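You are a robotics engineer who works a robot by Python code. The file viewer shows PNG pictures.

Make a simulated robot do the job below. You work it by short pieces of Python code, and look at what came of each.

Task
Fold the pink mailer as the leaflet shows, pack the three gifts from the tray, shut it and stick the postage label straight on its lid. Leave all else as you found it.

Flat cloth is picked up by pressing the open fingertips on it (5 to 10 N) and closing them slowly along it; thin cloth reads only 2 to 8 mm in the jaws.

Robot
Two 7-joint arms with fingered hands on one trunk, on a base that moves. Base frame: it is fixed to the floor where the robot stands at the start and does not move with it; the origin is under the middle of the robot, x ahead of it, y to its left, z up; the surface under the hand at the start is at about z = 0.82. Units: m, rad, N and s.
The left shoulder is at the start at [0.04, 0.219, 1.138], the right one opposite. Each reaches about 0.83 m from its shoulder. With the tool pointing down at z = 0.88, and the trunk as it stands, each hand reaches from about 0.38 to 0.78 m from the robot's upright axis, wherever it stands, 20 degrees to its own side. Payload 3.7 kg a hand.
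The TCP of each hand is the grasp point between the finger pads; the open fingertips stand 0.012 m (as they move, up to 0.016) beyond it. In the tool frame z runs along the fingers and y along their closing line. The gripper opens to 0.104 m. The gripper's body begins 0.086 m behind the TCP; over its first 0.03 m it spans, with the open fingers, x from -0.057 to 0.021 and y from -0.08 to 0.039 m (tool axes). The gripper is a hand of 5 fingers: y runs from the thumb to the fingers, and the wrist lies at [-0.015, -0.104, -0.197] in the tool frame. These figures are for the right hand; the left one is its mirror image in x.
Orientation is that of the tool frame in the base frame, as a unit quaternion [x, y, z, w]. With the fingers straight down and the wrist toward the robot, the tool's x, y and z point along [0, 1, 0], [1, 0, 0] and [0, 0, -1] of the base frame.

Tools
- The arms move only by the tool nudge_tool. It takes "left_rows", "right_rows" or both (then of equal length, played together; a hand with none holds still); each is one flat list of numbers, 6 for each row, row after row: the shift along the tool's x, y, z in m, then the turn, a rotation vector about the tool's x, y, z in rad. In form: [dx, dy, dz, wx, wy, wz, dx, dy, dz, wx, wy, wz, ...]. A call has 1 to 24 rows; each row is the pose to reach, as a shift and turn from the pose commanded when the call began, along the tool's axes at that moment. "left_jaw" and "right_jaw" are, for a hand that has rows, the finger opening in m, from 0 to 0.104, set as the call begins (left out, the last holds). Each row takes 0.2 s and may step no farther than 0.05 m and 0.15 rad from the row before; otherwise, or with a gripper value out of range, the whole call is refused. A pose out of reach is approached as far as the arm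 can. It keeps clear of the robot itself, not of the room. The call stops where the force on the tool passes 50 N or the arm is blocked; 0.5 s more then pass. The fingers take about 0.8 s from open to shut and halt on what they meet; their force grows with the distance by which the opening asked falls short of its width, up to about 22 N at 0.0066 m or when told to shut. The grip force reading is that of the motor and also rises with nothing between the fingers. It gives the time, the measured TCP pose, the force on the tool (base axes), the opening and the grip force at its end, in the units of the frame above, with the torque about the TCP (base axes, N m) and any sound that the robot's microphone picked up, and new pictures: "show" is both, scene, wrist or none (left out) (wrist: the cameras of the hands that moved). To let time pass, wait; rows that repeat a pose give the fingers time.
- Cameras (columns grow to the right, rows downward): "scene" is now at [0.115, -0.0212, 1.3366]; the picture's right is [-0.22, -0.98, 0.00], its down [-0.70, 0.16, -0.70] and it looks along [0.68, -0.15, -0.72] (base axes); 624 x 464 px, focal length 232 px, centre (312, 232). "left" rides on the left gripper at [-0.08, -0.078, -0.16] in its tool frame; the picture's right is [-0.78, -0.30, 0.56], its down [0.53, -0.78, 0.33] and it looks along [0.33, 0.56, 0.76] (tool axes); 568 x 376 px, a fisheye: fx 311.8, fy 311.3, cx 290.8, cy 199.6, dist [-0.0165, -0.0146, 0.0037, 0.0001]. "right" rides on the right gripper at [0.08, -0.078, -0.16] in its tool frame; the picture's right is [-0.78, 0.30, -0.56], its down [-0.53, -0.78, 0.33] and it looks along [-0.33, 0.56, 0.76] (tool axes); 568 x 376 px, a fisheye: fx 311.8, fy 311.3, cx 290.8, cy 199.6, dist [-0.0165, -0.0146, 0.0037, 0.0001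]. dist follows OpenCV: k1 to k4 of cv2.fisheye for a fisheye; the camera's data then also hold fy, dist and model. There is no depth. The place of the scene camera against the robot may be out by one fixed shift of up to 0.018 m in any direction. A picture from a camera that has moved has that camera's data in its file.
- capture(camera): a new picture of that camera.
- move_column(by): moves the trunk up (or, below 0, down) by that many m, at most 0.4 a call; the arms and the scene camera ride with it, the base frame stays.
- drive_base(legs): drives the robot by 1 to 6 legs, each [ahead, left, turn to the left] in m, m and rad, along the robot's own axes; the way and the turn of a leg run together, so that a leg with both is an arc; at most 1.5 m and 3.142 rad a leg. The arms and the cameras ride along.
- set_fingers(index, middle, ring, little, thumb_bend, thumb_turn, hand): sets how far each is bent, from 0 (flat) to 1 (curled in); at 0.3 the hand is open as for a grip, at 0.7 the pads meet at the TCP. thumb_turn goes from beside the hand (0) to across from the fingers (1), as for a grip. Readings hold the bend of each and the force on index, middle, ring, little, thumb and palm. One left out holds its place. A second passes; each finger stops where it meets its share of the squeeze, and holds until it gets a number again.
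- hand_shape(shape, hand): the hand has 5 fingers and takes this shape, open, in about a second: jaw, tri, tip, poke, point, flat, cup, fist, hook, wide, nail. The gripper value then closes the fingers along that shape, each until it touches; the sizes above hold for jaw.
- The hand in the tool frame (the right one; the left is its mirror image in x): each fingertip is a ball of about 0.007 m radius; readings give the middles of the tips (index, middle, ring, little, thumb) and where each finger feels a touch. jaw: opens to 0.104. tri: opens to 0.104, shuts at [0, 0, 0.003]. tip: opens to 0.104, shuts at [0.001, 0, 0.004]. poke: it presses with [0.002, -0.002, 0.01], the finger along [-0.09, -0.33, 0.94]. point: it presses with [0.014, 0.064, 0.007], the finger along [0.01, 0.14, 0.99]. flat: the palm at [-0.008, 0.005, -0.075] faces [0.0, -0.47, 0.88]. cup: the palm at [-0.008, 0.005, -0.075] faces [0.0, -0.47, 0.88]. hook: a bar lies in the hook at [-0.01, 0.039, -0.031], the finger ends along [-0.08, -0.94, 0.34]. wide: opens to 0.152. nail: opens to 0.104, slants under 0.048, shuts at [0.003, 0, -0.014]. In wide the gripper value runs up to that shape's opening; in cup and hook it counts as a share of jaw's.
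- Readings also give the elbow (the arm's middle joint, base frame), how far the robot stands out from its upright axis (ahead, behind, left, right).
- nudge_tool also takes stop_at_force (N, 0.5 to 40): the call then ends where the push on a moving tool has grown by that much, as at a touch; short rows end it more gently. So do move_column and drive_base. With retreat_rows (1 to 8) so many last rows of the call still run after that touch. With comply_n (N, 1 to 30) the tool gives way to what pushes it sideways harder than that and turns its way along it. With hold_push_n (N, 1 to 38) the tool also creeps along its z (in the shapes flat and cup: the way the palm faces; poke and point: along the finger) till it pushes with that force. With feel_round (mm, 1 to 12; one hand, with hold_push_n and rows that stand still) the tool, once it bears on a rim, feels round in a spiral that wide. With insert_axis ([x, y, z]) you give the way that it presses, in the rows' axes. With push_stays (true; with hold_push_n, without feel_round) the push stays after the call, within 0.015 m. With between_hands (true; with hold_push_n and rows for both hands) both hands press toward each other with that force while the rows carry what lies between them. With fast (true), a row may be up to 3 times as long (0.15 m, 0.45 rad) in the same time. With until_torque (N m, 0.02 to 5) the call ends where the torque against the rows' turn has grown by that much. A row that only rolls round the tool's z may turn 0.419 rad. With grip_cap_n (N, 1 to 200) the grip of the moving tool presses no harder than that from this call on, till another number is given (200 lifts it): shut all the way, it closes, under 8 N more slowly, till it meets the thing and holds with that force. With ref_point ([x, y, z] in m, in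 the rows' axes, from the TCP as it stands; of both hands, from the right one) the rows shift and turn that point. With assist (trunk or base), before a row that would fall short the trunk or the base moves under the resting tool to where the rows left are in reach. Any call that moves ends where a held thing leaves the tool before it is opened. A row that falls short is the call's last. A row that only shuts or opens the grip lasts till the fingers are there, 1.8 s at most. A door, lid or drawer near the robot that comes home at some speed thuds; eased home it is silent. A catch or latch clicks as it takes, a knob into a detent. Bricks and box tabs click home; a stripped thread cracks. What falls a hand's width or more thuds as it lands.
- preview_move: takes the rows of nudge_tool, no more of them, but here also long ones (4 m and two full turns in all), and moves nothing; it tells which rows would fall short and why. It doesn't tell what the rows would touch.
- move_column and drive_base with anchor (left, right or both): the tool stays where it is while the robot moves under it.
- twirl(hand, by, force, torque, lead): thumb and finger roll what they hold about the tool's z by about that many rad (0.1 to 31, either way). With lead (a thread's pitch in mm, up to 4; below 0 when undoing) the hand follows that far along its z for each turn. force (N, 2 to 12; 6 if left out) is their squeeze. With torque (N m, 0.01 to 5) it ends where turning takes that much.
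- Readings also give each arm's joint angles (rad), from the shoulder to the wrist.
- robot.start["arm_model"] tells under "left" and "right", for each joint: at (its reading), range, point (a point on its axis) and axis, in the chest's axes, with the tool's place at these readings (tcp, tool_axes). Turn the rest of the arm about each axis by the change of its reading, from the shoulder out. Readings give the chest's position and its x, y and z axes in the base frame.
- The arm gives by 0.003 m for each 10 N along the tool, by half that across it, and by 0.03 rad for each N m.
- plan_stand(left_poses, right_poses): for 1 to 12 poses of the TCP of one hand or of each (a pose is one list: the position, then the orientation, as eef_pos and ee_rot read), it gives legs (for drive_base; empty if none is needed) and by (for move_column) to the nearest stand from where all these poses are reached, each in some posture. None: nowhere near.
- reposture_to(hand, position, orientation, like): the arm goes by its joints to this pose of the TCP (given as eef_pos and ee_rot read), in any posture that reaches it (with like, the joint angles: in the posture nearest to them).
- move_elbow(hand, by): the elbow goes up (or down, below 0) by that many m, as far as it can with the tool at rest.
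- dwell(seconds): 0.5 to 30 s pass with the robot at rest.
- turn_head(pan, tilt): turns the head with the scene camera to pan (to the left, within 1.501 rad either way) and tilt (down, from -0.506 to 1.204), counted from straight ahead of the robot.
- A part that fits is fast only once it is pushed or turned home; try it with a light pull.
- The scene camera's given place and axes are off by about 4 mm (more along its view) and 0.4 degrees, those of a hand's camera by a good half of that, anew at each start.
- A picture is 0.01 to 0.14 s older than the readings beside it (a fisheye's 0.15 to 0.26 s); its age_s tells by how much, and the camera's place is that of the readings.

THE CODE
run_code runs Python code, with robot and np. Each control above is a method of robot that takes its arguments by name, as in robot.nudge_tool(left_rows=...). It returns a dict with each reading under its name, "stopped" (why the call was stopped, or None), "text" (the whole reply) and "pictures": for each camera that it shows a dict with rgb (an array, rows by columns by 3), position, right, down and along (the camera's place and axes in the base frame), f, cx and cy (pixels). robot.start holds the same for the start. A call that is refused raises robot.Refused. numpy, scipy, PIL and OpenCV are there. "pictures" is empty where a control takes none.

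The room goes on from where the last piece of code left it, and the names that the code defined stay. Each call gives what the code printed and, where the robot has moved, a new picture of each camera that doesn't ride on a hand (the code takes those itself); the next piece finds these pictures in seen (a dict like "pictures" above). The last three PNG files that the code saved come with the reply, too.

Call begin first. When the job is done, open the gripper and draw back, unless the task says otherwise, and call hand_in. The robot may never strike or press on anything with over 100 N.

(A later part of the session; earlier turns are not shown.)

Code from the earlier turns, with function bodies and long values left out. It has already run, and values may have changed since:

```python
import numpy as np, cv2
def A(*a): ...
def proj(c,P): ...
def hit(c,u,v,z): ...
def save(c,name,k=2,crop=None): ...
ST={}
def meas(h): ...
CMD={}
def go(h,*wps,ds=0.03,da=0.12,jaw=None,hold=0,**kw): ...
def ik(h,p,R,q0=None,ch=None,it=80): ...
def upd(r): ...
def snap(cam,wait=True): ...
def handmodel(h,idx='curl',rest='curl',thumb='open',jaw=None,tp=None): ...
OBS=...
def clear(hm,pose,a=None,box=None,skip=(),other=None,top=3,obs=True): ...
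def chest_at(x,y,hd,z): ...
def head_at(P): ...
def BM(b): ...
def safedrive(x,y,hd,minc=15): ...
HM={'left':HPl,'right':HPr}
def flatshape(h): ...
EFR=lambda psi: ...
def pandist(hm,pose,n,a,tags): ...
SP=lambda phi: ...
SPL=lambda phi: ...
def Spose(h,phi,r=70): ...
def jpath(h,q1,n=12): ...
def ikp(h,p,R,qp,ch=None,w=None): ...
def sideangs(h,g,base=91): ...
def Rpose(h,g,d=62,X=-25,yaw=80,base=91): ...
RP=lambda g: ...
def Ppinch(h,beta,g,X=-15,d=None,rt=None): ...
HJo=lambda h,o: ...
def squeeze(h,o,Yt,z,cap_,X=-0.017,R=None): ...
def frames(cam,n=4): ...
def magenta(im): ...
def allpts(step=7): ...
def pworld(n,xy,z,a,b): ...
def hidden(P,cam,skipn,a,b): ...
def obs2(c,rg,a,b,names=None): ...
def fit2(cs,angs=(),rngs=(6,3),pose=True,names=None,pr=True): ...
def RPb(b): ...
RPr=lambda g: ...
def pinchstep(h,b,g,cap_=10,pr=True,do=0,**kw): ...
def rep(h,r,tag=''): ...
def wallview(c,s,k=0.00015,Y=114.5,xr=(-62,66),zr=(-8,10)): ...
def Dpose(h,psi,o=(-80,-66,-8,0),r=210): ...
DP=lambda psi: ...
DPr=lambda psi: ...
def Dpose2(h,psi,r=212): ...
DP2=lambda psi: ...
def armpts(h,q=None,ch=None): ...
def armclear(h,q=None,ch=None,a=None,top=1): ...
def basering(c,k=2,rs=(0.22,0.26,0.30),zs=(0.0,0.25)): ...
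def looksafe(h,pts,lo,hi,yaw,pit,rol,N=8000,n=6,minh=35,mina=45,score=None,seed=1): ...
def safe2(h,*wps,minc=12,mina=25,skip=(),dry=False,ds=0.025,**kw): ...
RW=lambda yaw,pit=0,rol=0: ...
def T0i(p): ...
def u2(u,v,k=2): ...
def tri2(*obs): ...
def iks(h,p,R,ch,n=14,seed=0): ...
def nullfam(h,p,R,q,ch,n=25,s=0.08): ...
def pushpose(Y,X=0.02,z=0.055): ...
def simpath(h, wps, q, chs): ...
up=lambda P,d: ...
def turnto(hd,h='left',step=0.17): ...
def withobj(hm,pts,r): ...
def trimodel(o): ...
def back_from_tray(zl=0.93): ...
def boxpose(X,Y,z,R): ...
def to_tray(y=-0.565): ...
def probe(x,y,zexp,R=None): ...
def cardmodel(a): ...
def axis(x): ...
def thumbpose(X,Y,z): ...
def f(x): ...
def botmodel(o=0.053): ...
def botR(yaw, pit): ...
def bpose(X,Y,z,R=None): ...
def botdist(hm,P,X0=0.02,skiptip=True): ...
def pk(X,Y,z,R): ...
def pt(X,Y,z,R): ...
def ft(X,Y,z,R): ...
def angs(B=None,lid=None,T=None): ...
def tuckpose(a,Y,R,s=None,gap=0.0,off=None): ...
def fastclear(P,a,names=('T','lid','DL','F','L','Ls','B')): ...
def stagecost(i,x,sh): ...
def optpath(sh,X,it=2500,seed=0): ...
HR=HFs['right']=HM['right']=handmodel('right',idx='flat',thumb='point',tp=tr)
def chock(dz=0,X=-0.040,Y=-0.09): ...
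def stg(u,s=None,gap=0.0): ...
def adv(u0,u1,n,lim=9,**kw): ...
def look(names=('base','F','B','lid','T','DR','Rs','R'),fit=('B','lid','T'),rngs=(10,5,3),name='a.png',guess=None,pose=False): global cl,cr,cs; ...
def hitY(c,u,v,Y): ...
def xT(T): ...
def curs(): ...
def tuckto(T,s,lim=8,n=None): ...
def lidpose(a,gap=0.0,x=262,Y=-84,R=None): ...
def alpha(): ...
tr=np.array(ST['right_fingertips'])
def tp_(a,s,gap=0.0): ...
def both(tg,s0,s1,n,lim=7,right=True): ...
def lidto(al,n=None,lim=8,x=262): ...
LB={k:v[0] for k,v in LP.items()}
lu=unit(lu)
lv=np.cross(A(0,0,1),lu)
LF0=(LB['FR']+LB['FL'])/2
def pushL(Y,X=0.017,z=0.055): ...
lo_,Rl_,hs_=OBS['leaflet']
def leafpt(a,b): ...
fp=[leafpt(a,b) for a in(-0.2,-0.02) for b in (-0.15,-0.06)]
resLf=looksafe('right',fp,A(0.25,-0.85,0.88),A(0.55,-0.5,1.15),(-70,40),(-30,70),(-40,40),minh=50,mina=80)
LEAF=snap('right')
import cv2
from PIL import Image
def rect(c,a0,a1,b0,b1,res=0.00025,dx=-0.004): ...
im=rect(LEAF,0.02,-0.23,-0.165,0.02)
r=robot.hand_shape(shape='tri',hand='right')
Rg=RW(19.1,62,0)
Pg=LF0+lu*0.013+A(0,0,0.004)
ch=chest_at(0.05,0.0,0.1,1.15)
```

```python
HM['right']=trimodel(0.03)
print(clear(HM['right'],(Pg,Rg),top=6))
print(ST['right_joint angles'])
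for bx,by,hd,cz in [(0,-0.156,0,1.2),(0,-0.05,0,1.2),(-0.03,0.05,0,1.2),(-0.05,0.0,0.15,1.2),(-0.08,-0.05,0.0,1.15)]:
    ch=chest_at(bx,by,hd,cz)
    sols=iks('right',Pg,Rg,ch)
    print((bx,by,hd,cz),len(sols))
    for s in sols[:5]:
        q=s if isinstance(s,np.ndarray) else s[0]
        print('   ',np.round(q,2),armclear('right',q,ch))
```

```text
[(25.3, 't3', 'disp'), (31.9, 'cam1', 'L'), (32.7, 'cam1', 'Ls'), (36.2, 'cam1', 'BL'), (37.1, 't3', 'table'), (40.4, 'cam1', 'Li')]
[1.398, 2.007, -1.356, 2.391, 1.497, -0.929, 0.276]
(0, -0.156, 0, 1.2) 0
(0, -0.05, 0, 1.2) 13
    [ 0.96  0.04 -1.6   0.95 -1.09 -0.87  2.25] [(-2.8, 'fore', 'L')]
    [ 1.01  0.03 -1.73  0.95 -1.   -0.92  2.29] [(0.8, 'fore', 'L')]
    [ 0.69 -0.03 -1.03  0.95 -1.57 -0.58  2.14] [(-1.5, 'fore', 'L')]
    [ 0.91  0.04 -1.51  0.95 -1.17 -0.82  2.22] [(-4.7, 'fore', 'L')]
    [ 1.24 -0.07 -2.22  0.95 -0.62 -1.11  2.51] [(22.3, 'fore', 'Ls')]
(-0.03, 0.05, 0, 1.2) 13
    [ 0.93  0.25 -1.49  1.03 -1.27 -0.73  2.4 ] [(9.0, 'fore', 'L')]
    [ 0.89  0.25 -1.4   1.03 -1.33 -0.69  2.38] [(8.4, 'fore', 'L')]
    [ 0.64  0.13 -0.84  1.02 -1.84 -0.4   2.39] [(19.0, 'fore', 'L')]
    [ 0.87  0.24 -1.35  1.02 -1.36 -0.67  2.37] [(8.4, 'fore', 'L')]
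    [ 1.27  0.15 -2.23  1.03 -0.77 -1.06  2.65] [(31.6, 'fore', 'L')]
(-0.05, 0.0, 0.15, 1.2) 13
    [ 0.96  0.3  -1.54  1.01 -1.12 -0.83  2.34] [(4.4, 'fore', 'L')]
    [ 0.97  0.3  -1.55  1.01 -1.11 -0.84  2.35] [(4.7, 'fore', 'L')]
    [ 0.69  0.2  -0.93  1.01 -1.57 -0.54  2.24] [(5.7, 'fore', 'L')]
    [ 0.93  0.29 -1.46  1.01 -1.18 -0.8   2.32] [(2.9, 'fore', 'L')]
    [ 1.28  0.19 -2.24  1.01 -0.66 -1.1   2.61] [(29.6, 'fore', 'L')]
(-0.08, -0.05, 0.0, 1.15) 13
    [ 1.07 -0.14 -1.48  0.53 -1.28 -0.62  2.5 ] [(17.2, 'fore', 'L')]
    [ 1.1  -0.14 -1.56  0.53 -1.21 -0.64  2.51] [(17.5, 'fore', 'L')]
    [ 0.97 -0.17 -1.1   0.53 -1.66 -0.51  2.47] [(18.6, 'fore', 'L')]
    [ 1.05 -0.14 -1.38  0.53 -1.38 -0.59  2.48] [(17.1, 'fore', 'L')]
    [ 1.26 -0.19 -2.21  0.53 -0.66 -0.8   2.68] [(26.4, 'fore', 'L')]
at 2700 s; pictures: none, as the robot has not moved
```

```python
cs=snap('scene')
for px in [(145,241),(20,322),(175,250)]:
    print(px,hit(cs,px[0],px[1],0.0))
for bx,by,hd,cz in [(0,0.15,0,1.2),(0.0,0.22,0,1.2),(0.04,0.15,0.0,1.2),(0.04,0.1,0.0,1.2),(0.04,0.15,-0.2,1.2),(0.04,0.1,0.0,1.15)]:
    ch=chest_at(bx,by,hd,cz)
    sols=iks('right',Pg,Rg,ch)
    print((bx,by,hd,cz),len(sols))
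    sols=sorted(sols,key=lambda q:q[2])
    for q in sols[::3]:
        print('   ',np.round(q,2),armclear('right',q,ch))
```

```text
(145, 241) [1.4073 1.228  0.    ]
(20, 322) [0.7179 1.6343 0.    ]
(175, 250) [1.3141 0.9376 0.    ]
(0, 0.15, 0, 1.2) 12
    [ 1.41  0.34 -2.48  1.29 -0.78 -1.23  2.79] [(31.7, 'fore', 'table')]
    [ 1.12  0.53 -1.88  1.29 -1.13 -0.94  2.56] [(23.5, 'fore', 'L')]
    [ 0.86  0.55 -1.43  1.29 -1.36 -0.71  2.46] [(13.5, 'fore', 'L')]
    [ 0.37  0.18 -0.37  1.29  0.01  0.15  0.28] [(31.6, 'fore', 'table')]
(0.0, 0.22, 0, 1.2) 13
    [ 1.4   0.51 -2.44  1.28 -0.96 -1.17  2.88] [(31.7, 'fore', 'table')]
    [ 1.27  0.61 -2.16  1.28  2.02  1.03 -0.35] [(31.7, 'fore', 'table')]
    [ 0.91  0.69 -1.52  1.28 -1.45 -0.73  2.68] [(28.7, 'fore', 'L')]
    [ 0.59  0.6  -0.93  1.28 -1.88 -0.43  2.73] [(31.6, 'fore', 'table')]
    [ 0.33  0.06  0.06  1.28 -1.24  0.42  1.32] [(31.1, 'fore', 'table')]
(0.04, 0.15, 0.0, 1.2) 13
    [ 1.43  0.4  -2.48  1.46 -0.79 -1.32  2.7 ] [(31.7, 'fore', 'table')]
    [ 1.3   0.52 -2.24  1.46  2.21  1.19 -0.56] [(31.6, 'fore', 'table')]
    [ 0.87  0.64 -1.53  1.46 -1.26 -0.83  2.36] [(6.1, 'fore', 'L')]
    [ 0.63  0.59 -1.16  1.46  1.72  0.62 -0.85] [(4.7, 'fore', 'L')]
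    [ 0.24  0.2  -0.35  1.46  0.11  0.1   0.17] [(29.1, 'fore', 'table')]
(0.04, 0.1, 0.0, 1.2) 13
    [ 1.43  0.26 -2.51  1.43 -0.67 -1.37  2.67] [(31.7, 'fore', 'table')]
    [ 1.28  0.41 -2.21  1.43  2.28  1.21 -0.64] [(26.5, 'fore', 'L')]
    [ 0.91  0.52 -1.61  1.43  1.99  0.9  -0.87] [(-0.5, 'fore', 'L')]
    [ 0.79  0.52 -1.42  1.43 -1.24 -0.79  2.22] [(-4.5, 'fore', 'L')]
    [ 0.2  -0.18 -0.04  1.43 -1.41  0.28  1.28] [(27.9, 'fore', 'table')]
(0.04, 0.15, -0.2, 1.2) 12
    [ 1.29  0.26 -2.23  1.26 -0.97 -1.07  2.66] [(31.7, 'fore', 'table')]
    [ 0.86  0.38 -1.46  1.26 -1.43 -0.64  2.45] [(13.8, 'fore', 'L')]
    [ 0.66  0.32 -1.1   1.26 -1.71 -0.43  2.44] [(20.5, 'fore', 'L')]
    [ 0.38  0.03 -0.45  1.26 -0.51  0.18  0.71] [(31.7, 'fore', 'table')]
(0.04, 0.1, 0.0, 1.15) 13
    [ 1.54  0.33 -2.45  1.58 -0.65 -1.33  2.59] [(31.7, 'fore', 'table')]
    [ 1.4   0.46 -2.2   1.58  2.36  1.2  -0.72] [(20.0, 'fore', 'Ls')]
    [ 0.98  0.58 -1.58  1.59 -1.01 -0.88  2.13] [(-12.5, 'fore', 'L')]
    [ 0.86  0.57 -1.4   1.59 -1.06 -0.78  2.06] [(-16.3, 'fore', 'L')]
    [ 0.29  0.15 -0.42  1.59 -0.75 -0.12  0.98] [(10.4, 'fore', 'table')]
at 2701 s; pictures: scene
```

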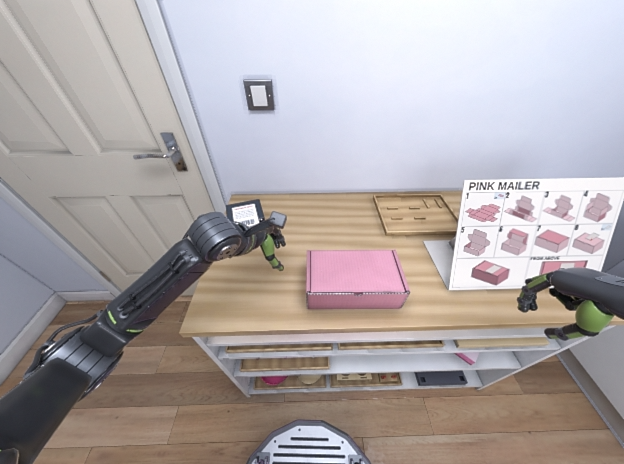

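```python
HTl=handmodel('left',idx='curl') if False else None
def mirhm(hm):
    return hm
print(type(HM['right']), [type(x) for x in HM['right']] if isinstance(HM['right'],(tuple,list)) else None)
import dis
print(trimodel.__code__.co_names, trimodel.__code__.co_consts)
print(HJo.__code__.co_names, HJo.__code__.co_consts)
for bx,by,hd,cz in [(0,-0.156,0,1.2),(0,-0.25,0,1.2),(0.0,-0.3,0.0,1.2),(0.0,-0.35,0.0,1.2),(0.04,-0.35,0.0,1.2)]:
    ch=chest_at(bx,by,hd,cz)
    sols=iks('left',Pg,Rg,ch)
    print((bx,by,hd,cz),len(sols))
    sols=sorted(sols,key=lambda q:q[2])
    for q in sols[::3]:
        print('   ',np.round(q,2),armclear('left',q,ch))
print(ST['left_joint angles'])
```

```text
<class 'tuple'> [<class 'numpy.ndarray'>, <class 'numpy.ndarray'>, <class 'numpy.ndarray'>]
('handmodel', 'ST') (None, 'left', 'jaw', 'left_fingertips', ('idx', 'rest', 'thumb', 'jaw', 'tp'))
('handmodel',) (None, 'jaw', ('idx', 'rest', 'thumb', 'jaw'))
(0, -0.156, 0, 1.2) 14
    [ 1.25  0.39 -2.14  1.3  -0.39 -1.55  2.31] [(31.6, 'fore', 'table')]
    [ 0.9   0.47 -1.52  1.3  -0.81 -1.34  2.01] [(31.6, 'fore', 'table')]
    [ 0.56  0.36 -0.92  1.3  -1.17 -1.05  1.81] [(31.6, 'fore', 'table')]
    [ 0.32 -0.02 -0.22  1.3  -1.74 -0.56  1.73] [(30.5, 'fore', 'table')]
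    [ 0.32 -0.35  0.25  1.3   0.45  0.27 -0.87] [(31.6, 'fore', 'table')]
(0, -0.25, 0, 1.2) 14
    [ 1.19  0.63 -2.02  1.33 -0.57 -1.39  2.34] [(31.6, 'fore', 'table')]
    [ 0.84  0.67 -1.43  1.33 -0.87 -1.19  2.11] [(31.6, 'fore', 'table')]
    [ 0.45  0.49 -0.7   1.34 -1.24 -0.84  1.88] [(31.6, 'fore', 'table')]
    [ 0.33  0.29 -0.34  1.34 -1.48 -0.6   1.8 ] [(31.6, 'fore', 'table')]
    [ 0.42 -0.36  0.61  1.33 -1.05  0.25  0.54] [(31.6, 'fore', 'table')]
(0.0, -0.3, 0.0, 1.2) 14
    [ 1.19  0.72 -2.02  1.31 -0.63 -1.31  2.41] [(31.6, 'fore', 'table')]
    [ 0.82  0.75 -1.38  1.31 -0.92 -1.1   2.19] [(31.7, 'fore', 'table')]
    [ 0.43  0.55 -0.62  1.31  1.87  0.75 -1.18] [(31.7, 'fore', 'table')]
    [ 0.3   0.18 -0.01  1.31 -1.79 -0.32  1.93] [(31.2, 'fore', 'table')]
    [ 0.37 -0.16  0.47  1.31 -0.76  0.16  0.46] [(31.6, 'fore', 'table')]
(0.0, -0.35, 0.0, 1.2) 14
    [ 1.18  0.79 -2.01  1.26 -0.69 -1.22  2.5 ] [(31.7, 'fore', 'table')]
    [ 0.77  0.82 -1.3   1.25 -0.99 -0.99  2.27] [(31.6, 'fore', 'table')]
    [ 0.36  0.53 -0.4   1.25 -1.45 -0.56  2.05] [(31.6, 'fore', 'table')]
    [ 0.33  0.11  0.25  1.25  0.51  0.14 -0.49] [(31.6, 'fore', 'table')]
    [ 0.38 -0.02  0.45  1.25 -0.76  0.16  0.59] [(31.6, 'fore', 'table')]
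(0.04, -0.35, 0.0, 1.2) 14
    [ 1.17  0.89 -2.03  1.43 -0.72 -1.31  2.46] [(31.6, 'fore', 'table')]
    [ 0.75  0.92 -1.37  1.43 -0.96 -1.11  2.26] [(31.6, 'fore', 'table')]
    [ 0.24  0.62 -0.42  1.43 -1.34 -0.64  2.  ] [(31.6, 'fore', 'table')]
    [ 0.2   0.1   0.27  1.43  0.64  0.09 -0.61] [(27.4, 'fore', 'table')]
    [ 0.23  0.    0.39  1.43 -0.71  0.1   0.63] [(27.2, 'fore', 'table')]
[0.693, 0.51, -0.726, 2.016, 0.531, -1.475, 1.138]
at 2701 s; pictures: none, as the robot has not moved
```

```python
safe2('left',(A(0.47,0.02,1.02),RW(0,10,-5)),(A(0.46,0.14,1.03),RW(0,25,0)))
r=robot.hand_shape(shape='tri',hand='left'); upd(r)
go('left',CMD['left'],jaw=0.03,hold=4)
HM['left']=trimodel(0.03)
print(ST['left_fingertips'])
flatshape('right'); r=robot.set_fingers(index=0,hand='right'); upd(r); HM['right']=HR
print(ST['right_fingertips'],tr)
safedrive(0.0,-0.30,0.0)
head_at(A(0.6,-0.1,0.88))
print(ST['robot x, y, heading'],ST['left_joint angles'],meas('left')[0],meas('right')[0])
```

```text
ok hand (82.5, 't3', 'L') arm planned (155.5, 'upper', 'table') now (305.6, 'fore', 'table')
L p=[0.4606 0.1406 1.0317] err=[0.2 0.2 0.5] ang=0.003 F=[0.9, -0.6, 0.0] T=[-0.01, 0.0, 0.0] open=0.0317 ff=[0.1, 0.1, 0.0, 0.0, 0.1, 0.0] meanF=[-0.06, -0.01, -0.12]
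[[-0.0085, 0.0216, 0.0044], [0.009, 0.0227, 0.0041], [0.0243, -0.0065, -0.054], [0.0364, -0.0074, -0.0621], [0.0004, -0.023, 0.0031]]
right [ 0.0113  0.0964 -0.024 ] [ 0.0111  0.0367 -0.034 ]
[[0.0113, 0.0964, -0.024], [-0.0093, -0.0071, -0.0583], [-0.0246, -0.0102, -0.063], [-0.0332, -0.0178, -0.0536], [0.0111, 0.0367, -0.034]] [[ 0.0123  0.0997 -0.0279]
 [-0.0104 -0.0082 -0.0568]
 [-0.023  -0.009  -0.0627]
 [-0.0354 -0.0102 -0.0669]
 [ 0.0108  0.0374 -0.0337]]
left (177.7, 't3', 'L')
right (174.3, 'i2', 'leaflet')
base [-0.0039, -0.3033, -0.006] []
[-0.0039, -0.3033, -0.006] [0.321, 1.325, -0.349, 2.388, 0.499, -1.08, 1.056] [ 0.4602 -0.0057  1.0313] [ 0.3022 -0.6952  1.0194]
at 2719 s; pictures: scene
```

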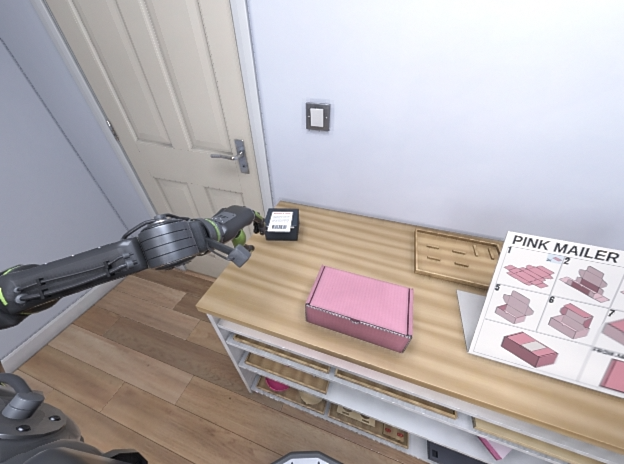

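```python
pre=(Pg-lu*0.06+A(0,0,0.04),Rg)
safe2('left',(A(0.55,0.01,1.0),RW(15,52,0)),pre,mina=20)
cl=snap('left'); cs=snap('scene')
def marks(c,pts,k=2,crop=None,name='a.png',col=(255,0,0)):
    im=Image.fromarray(c['rgb'])
    x0,y0=(0,0) if crop is None else crop[:2]
    if crop is not None: im=im.crop(crop)
    im=im.resize((im.width*k,im.height*k),Image.BICUBIC)
    from PIL import ImageDraw
    d=ImageDraw.Draw(im)
    for p in pts:
        uv=np.array(proj(c,np.array(p))).ravel()
        u,v=(uv[0]-x0+0.5)*k,(uv[1]-y0+0.5)*k
        d.line([u-5,v,u+5,v],fill=col); d.line([u,v-5,u,v+5],fill=col)
    im.save(name)
marks(cl,list(LB.values()),k=2,name='a.png')
print(ST['left_joint angles'])
```

```text
ok hand (30.1, 'cam1', 'L') arm planned (70.7, 'fore', 'table') now (69.4, 'fore', 'table')
[0.229, 0.593, -0.466, 1.679, -1.117, -0.789, 1.663]
at 2723 s; pictures: scene, a.png
```

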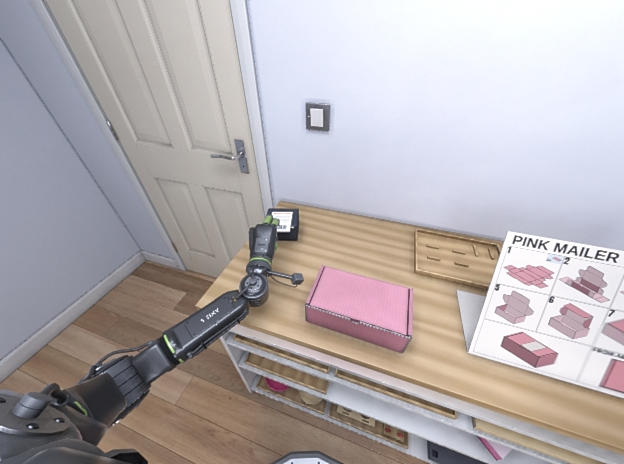

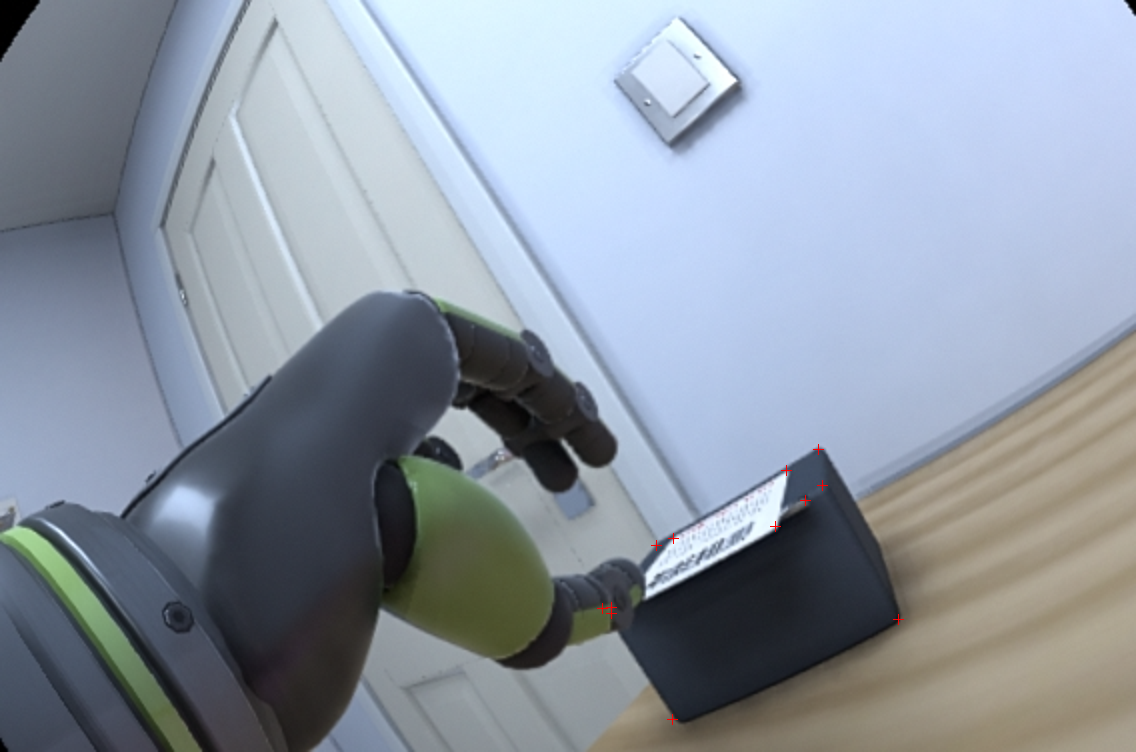

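```python
PRE1=cl
safe2('left',(Pg-lu*0.045+A(0,0,0.0),Rg),(Pg-lu*0.03,Rg),mina=18,ds=0.01)
cl=snap('left')
Pm,Rm=meas('left'); tp=np.array(ST['left_fingertips'])
Tw=[Pm+Rm@t for t in tp]
for i in (0,1,4): print(i,np.round([(Tw[i]-LF0)@lu,(Tw[i]-LF0)@lv,Tw[i][2]-LF0[2]],4))
marks(cl,list(LB.values())+[Tw[0],Tw[1],Tw[4]],k=5,crop=(240,160,460,340),name='a.png')
```

```text
ok hand (18.0, 'cam1', 'L') arm planned (31.6, 'fore', 'table') now (32.9, 'fore', 'table')
0 [-0.0037 -0.008   0.0216]
1 [-0.0035  0.0095  0.0227]
4 [-0.0259  0.0009 -0.0171]
at 2726 s; pictures: scene, a.png
```

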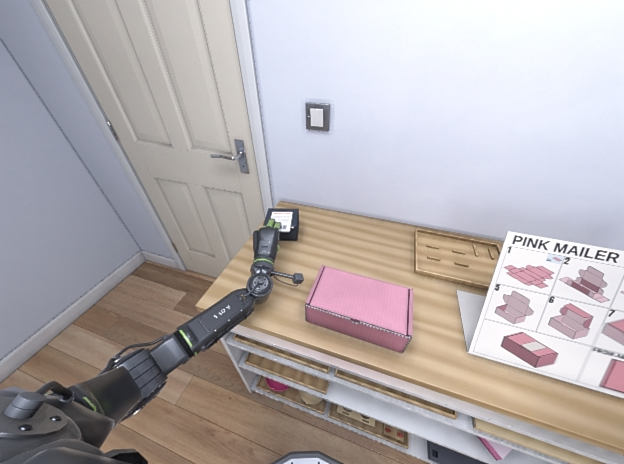

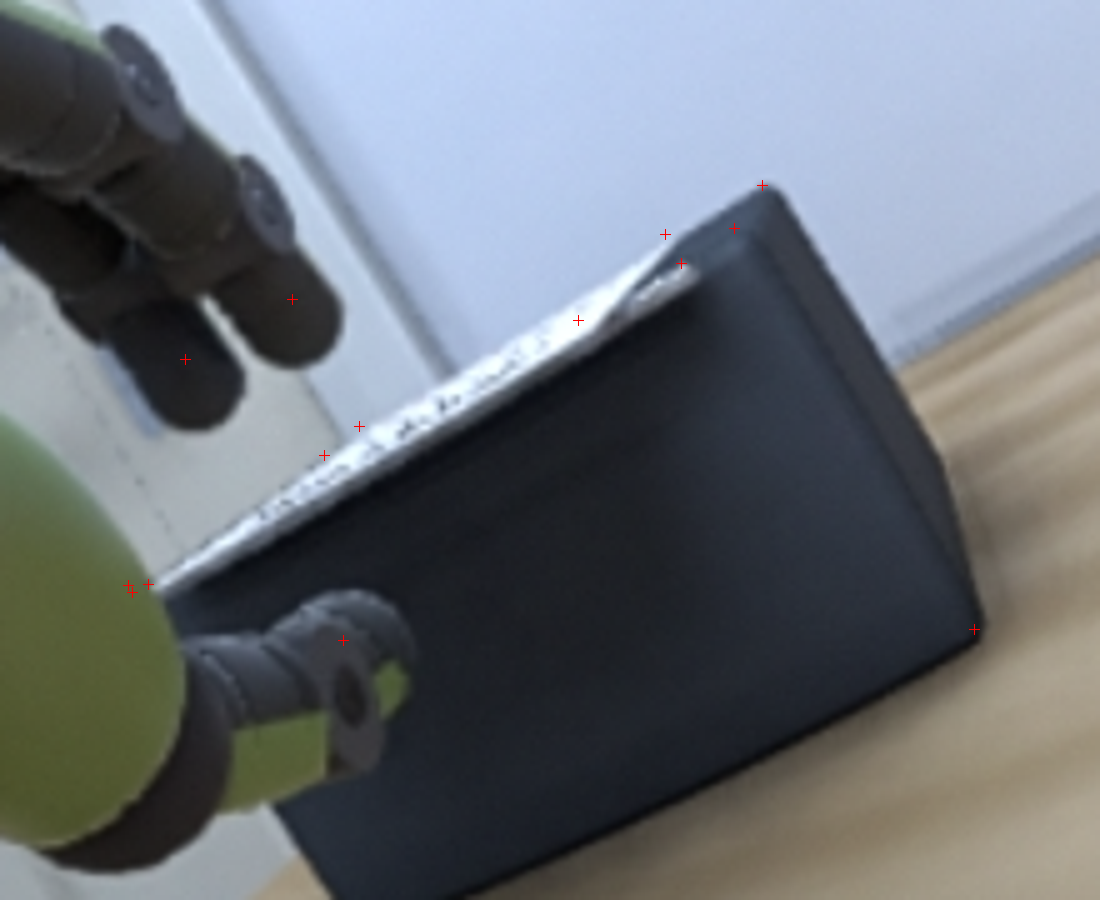

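```python
Pg2=LF0+lu*0.014+A(0,0,0.005)-lv*0.0008
go('left',(Pg2,Rg),ds=0.004,stop_at_force=3)
go('left',(Pg2,Rg),hold=3)
cl=snap('left')
def tipsL():
    Pm,Rm=meas('left'); tp=np.array(ST['left_fingertips'])
    Tw=[Pm+Rm@t for t in tp]
    for i in (0,1,4): print(i,np.round([(Tw[i]-LF0)@lu,(Tw[i]-LF0)@lv,Tw[i][2]-LF0[2]],4))
    return Tw
Tw=tipsL()
marks(cl,list(LB.values())+[Tw[0],Tw[1],Tw[4]],k=5,crop=(240,160,460,340),name='a.png')
cs=snap('scene'); save(cs,'b.png',k=8,crop=(230,190,330,290))
```

```text
L p=[0.6634 0.0453 0.9   ] err=[ 1.8 -1.3 -0.2] ang=0.002 F=[-0.3, 0.2, 0.4] T=[-0.01, -0.01, 0.02] open=0.0317 ff=[0.0, 0.1, 0.0, 0.1, 0.1, 0.0]
L p=[0.6635 0.0454 0.9003] err=[ 1.9 -1.2  0.1] ang=0.002 F=[-0.2, 0.4, 0.3] T=[0.0, -0.01, 0.01] open=0.0317 ff=[0.0, 0.1, 0.1, 0.0, 0.0, 0.1] meanF=[0.16, -0.05, 0.11]
0 [ 0.0296 -0.011   0.0222]
1 [0.0299 0.0065 0.0233]
4 [ 0.0075 -0.0021 -0.0165]
at 2730 s; pictures: scene, a.png, b.png
```

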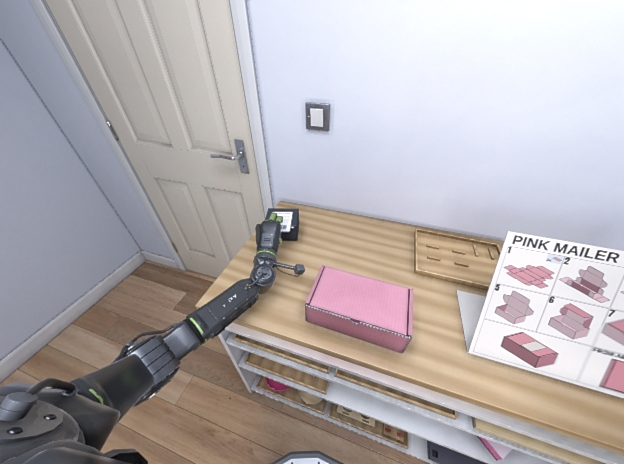

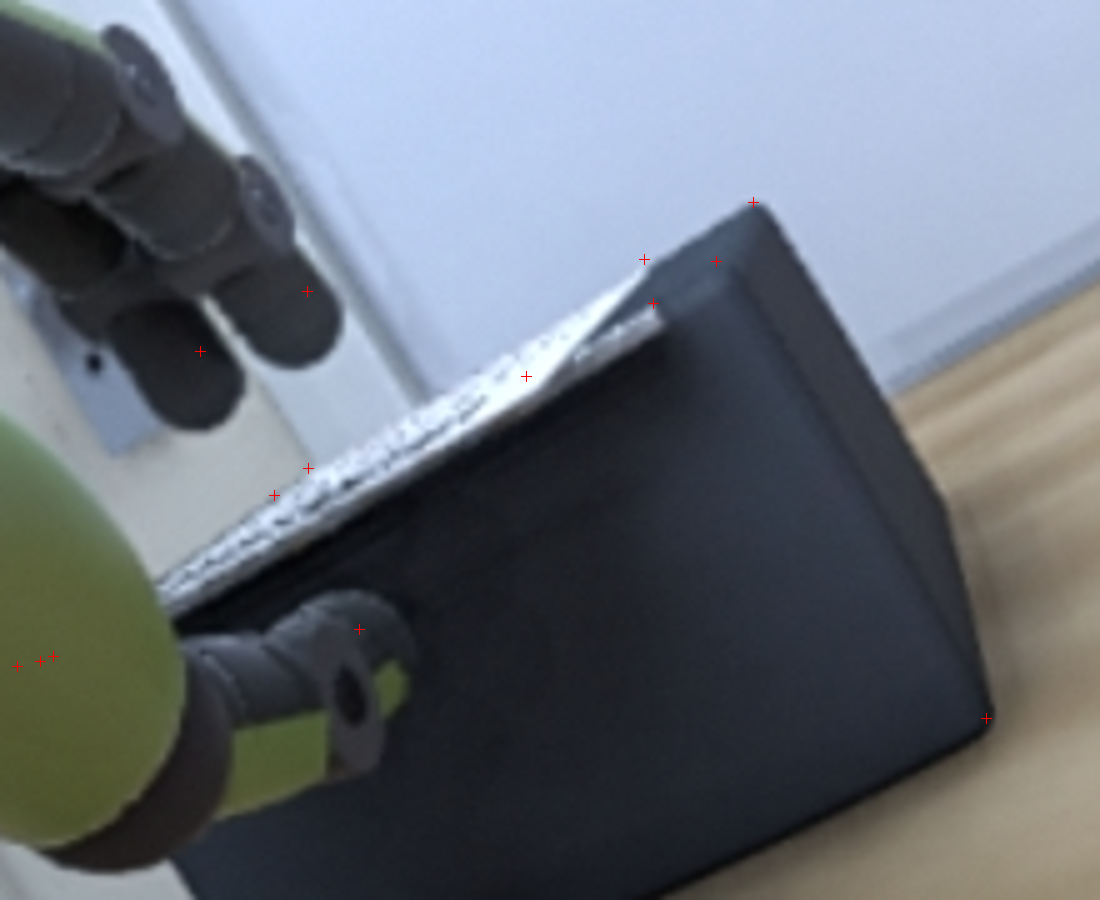

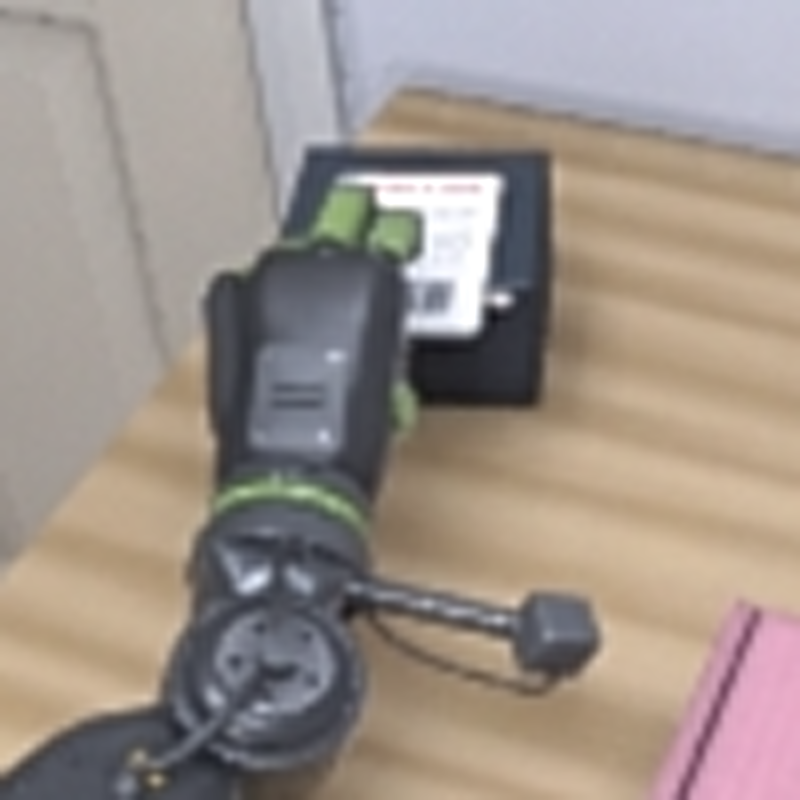

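```python
go('left',(Pg2,Rg),jaw=0.012,hold=4,grip_cap_n=10)
cl=snap('left'); Tw=tipsL()
save(cl,'a.png',k=5,crop=(240,160,460,340))
go('left',(Pg2,Rg),jaw=0.0,hold=6,grip_cap_n=10)
cl=snap('left'); Tw=tipsL()
save(cl,'b.png',k=5,crop=(240,160,460,340))
cs=snap('scene'); save(cs,'c.png',k=8,crop=(230,190,330,290))
print(ST['left_grasp_force'],ST.get('left_touch'))
```

```text
L p=[0.6636 0.0455 0.9003] err=[ 2.  -1.1  0.1] ang=0.002 F=[0.0, 0.5, 0.3] T=[0.02, -0.01, 0.02] open=0.0113 ff=[0.0, 0.0, 0.0, 0.1, 0.1, 0.0] meanF=[0.23, -0.01, 0.02]
0 [ 0.0257 -0.0115  0.0145]
1 [0.025  0.0065 0.0151]
4 [ 0.0116 -0.0026 -0.009 ]
L p=[0.6619 0.0464 0.9021] err=[ 0.3 -0.2  1.9] ang=0.004 F=[0.4, 0.0, 1.2] T=[0.0, -0.16, -0.04] open=0.0014 ff=[5.5, 5.1, 0.0, 0.0, 9.4, 0.0] meanF=[0.12, 0.07, 0.91]
  >> ['left: [[-0.0076, 0.001, 0.0051], [0.0057, 0.003, 0.0108], -, -, [0.001, -0.0045, -0.0046]]']
0 [ 0.0191 -0.0093  0.0087]
1 [0.0197 0.0081 0.011 ]
4 [ 0.0125 -0.0014 -0.0005]
10.5 [[-0.0076, 0.0003, 0.0055], [0.0057, 0.0031, 0.0093], None, None, [-0.0002, -0.0047, -0.0052]]
at 2735 s; pictures: scene, a.png, b.png, c.png
```

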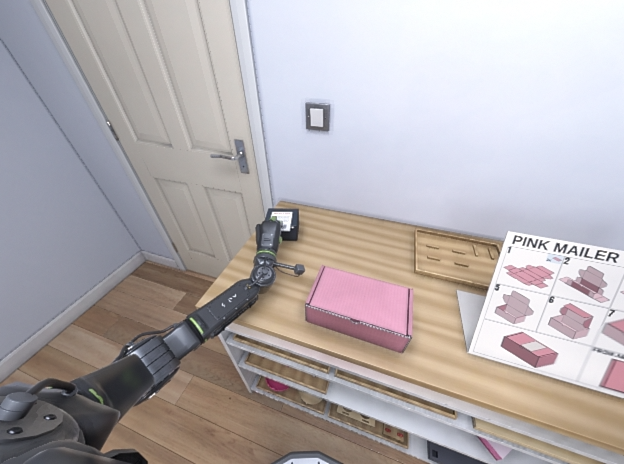

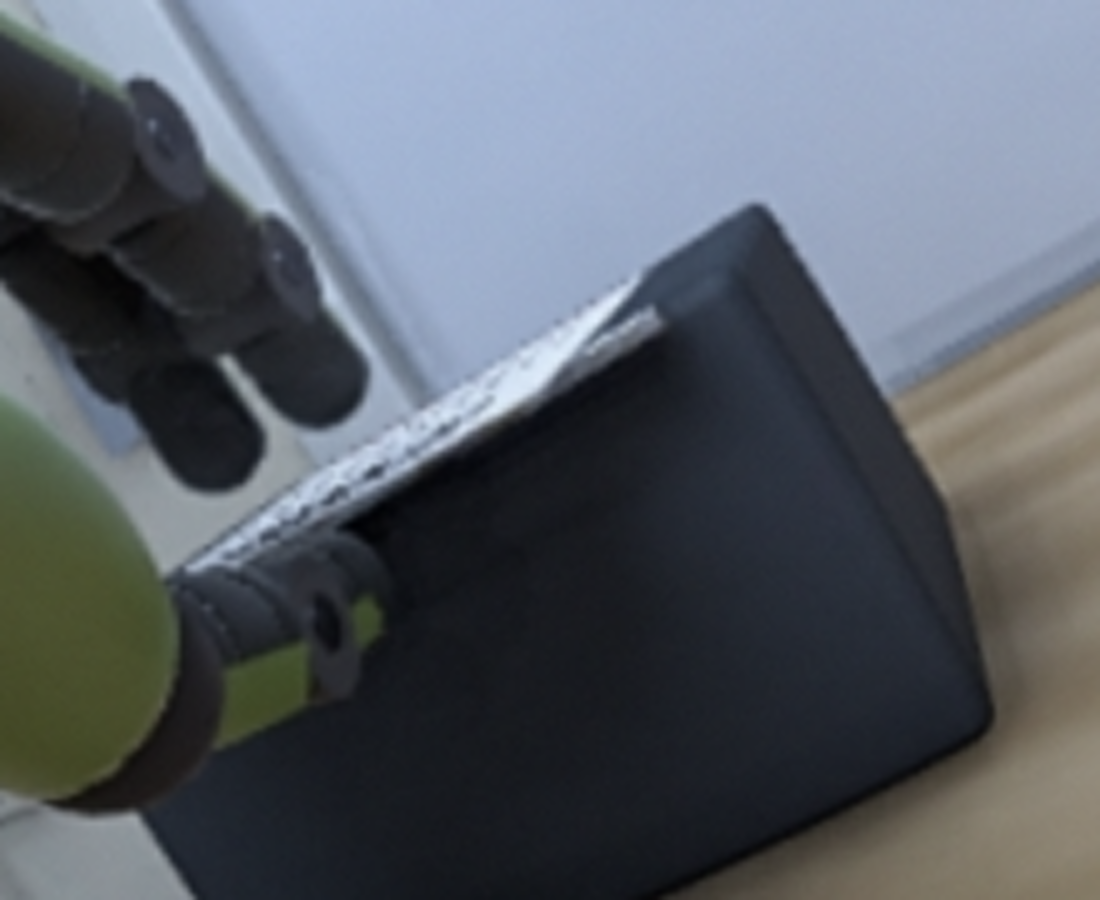

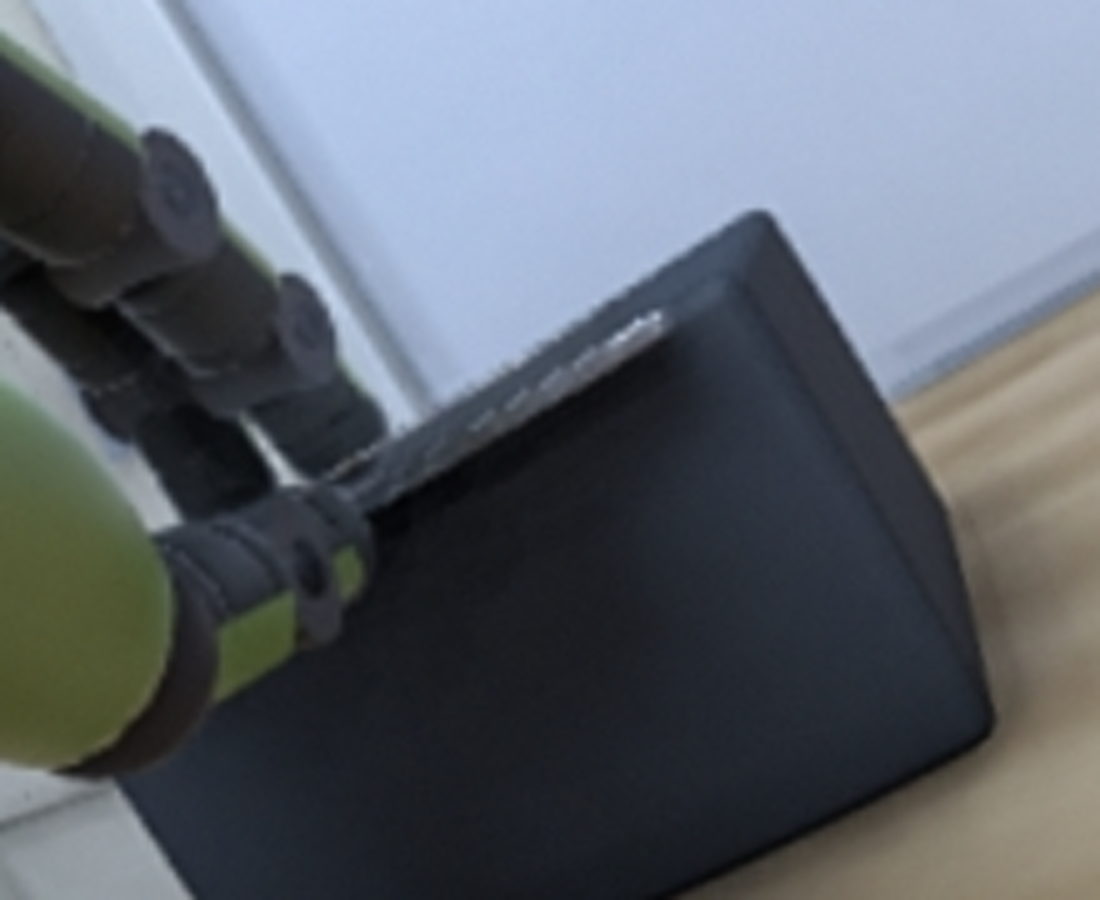

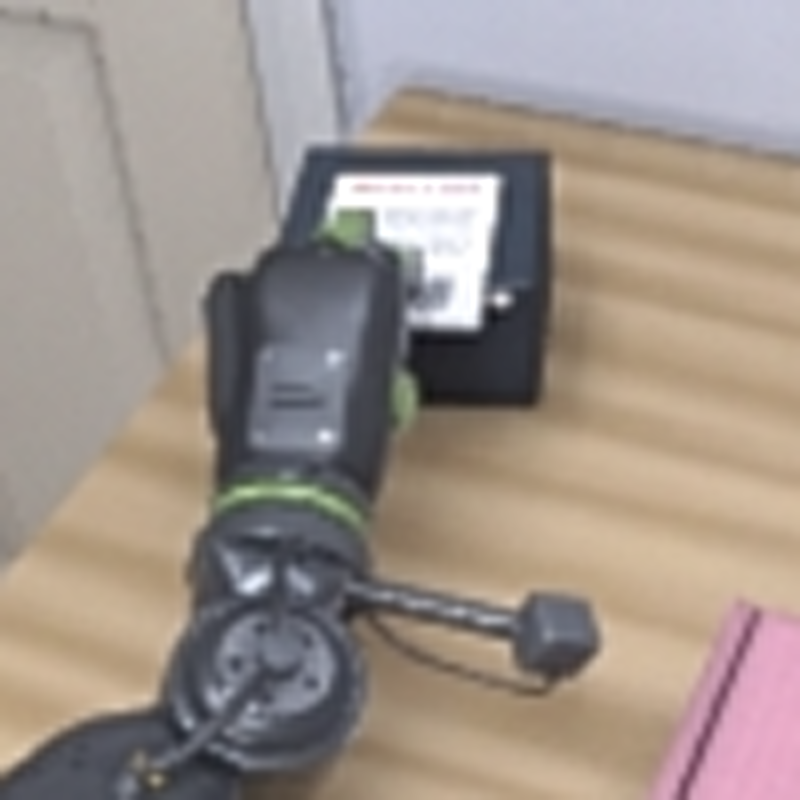

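```python
def st_(tag=''):
    print(tag,'F',ST.get('left_mean force'),'T',ST['left_torque'],'open',ST['left_opening'],'ff',ST['left_finger forces'],'touch',ST.get('left_touch'))
Pq=Pg2+A(0,0,0.015)+lu*0.001
go('left',(Pq,Rg),ds=0.002,stop_at_force=5,hold=3); st_()
cl=snap('left'); Tw=tipsL()
save(cl,'a.png',k=5,crop=(240,160,460,340))
cs=snap('scene'); save(cs,'b.png',k=8,crop=(230,190,330,290))
```

```text
L p=[0.6629 0.0474 0.9148] err=[ 0.4  0.5 -0.4] ang=0.003 F=[-0.3, 0.0, 0.0] T=[0.01, 0.0, 0.01] open=0.0007 ff=[4.0, 3.4, 0.1, 0.0, 7.1, 0.0] meanF=[0.0, -0.57, -0.03]
  >> ['left: [[-0.0089, 0.0, 0.0046], [0.0088, 0.0003, 0.0045], -, -, [-0.0009, -0.0018, 0.0006]]']
 F [0.0, -0.57, -0.03] T [0.01, 0.0, 0.01] open 0.0007 ff [4.0, 3.4, 0.1, 0.0, 7.1, 0.0] touch [[-0.0089, 0.0, 0.0046], [0.0088, 0.0003, 0.0045], None, None, [-0.0009, -0.0018, 0.0006]]
0 [ 0.0204 -0.0087  0.0214]
1 [0.0207 0.0088 0.0227]
4 [ 0.0149 -0.0008  0.0124]
at 2739 s; pictures: scene, a.png, b.png
```

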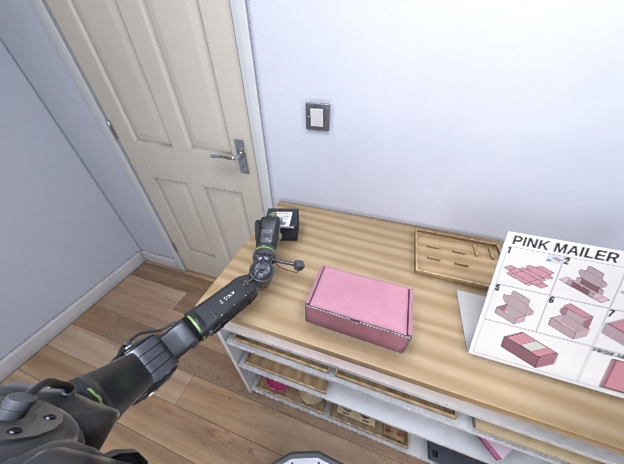

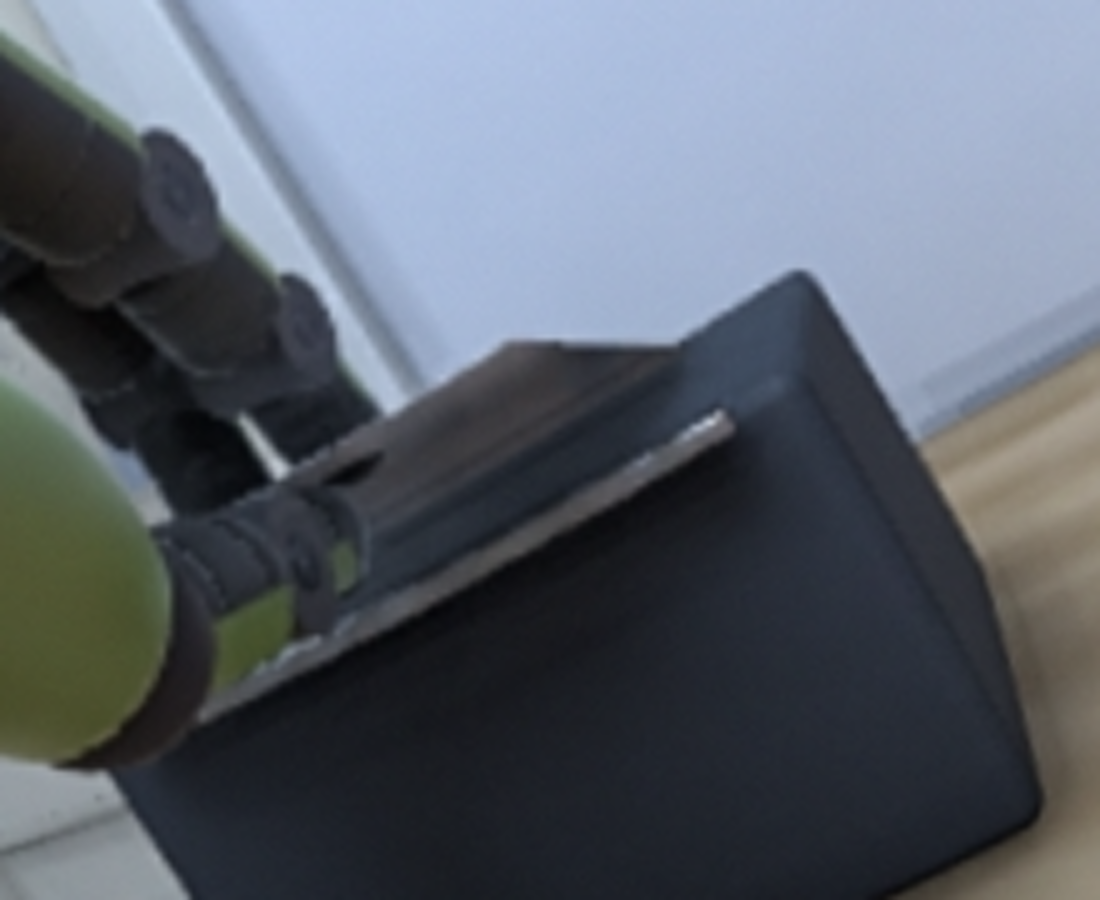

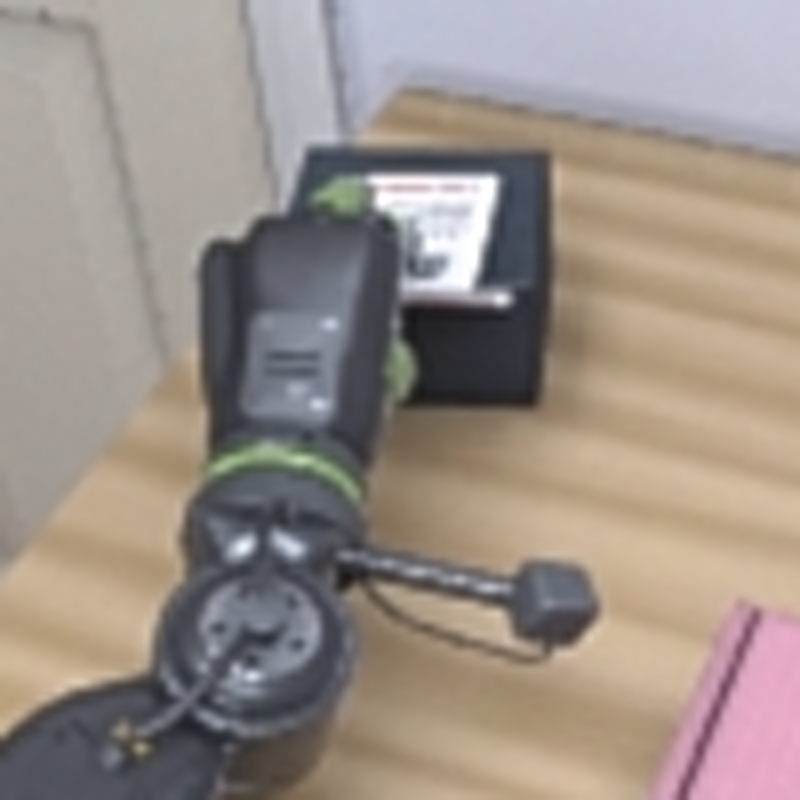

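```python
def arcp(h): return Pg2+A(0,0,h)+lu*(0.098-np.sqrt(0.098**2-(h+0.003)**2))
go('left',(arcp(0.03),Rg),ds=0.002,stop_at_force=4,hold=3); st_()
cl=snap('left'); save(cl,'a.png',k=5,crop=(240,160,460,340))
go('left',(arcp(0.045),Rg),ds=0.002,stop_at_force=4,hold=3); st_()
cl=snap('left'); save(cl,'b.png',k=5,crop=(240,160,460,340))
cs=snap('scene'); save(cs,'c.png',k=8,crop=(230,180,330,280))
```

```text
L p=[0.6677 0.0483 0.9312] err=[ 0.7 -0.2  1. ] ang=0.003 F=[0.6, -0.5, -0.1] T=[0.01, -0.02, 0.03] open=0.0000 ff=[3.5, 3.4, 0.0, 0.0, 6.8, 0.0] meanF=[0.26, -0.14, 0.07]
  >> ['left: [[-0.0077, 0.0003, 0.0034], [0.0096, 0.0, 0.0039], -, -, [0.0011, -0.0012, 0.0008]]']
 F [0.26, -0.14, 0.07] T [0.01, -0.02, 0.03] open 0.0 ff [3.5, 3.4, 0.0, 0.0, 6.8, 0.0] touch [[-0.0077, 0.0003, 0.0034], [0.0096, 0.0, 0.0039], None, None, [0.0011, -0.0012, 0.0008]]
L p=[0.6741 0.0519 0.9454] err=[0.7 1.2 0.2] ang=0.003 F=[0.6, 0.3, 0.5] T=[0.0, 0.06, -0.02] open=0.0000 ff=[3.8, 3.7, 0.0, 0.1, 7.3, 0.0] meanF=[0.08, -0.14, -0.11]
  >> ['left: [[-0.0094, 0.0001, 0.0044], [0.0106, -0.0003, 0.0041], -, -, [-0.0002, -0.001, 0.0031]]']
 F [0.08, -0.14, -0.11] T [0.0, 0.06, -0.02] open 0.0 ff [3.8, 3.7, 0.0, 0.1, 7.3, 0.0] touch [[-0.0094, 0.0001, 0.0044], [0.0106, -0.0003, 0.0041], None, None, [-0.0002, -0.001, 0.0031]]
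at 2745 s; pictures: scene, a.png, b.png, c.png
```

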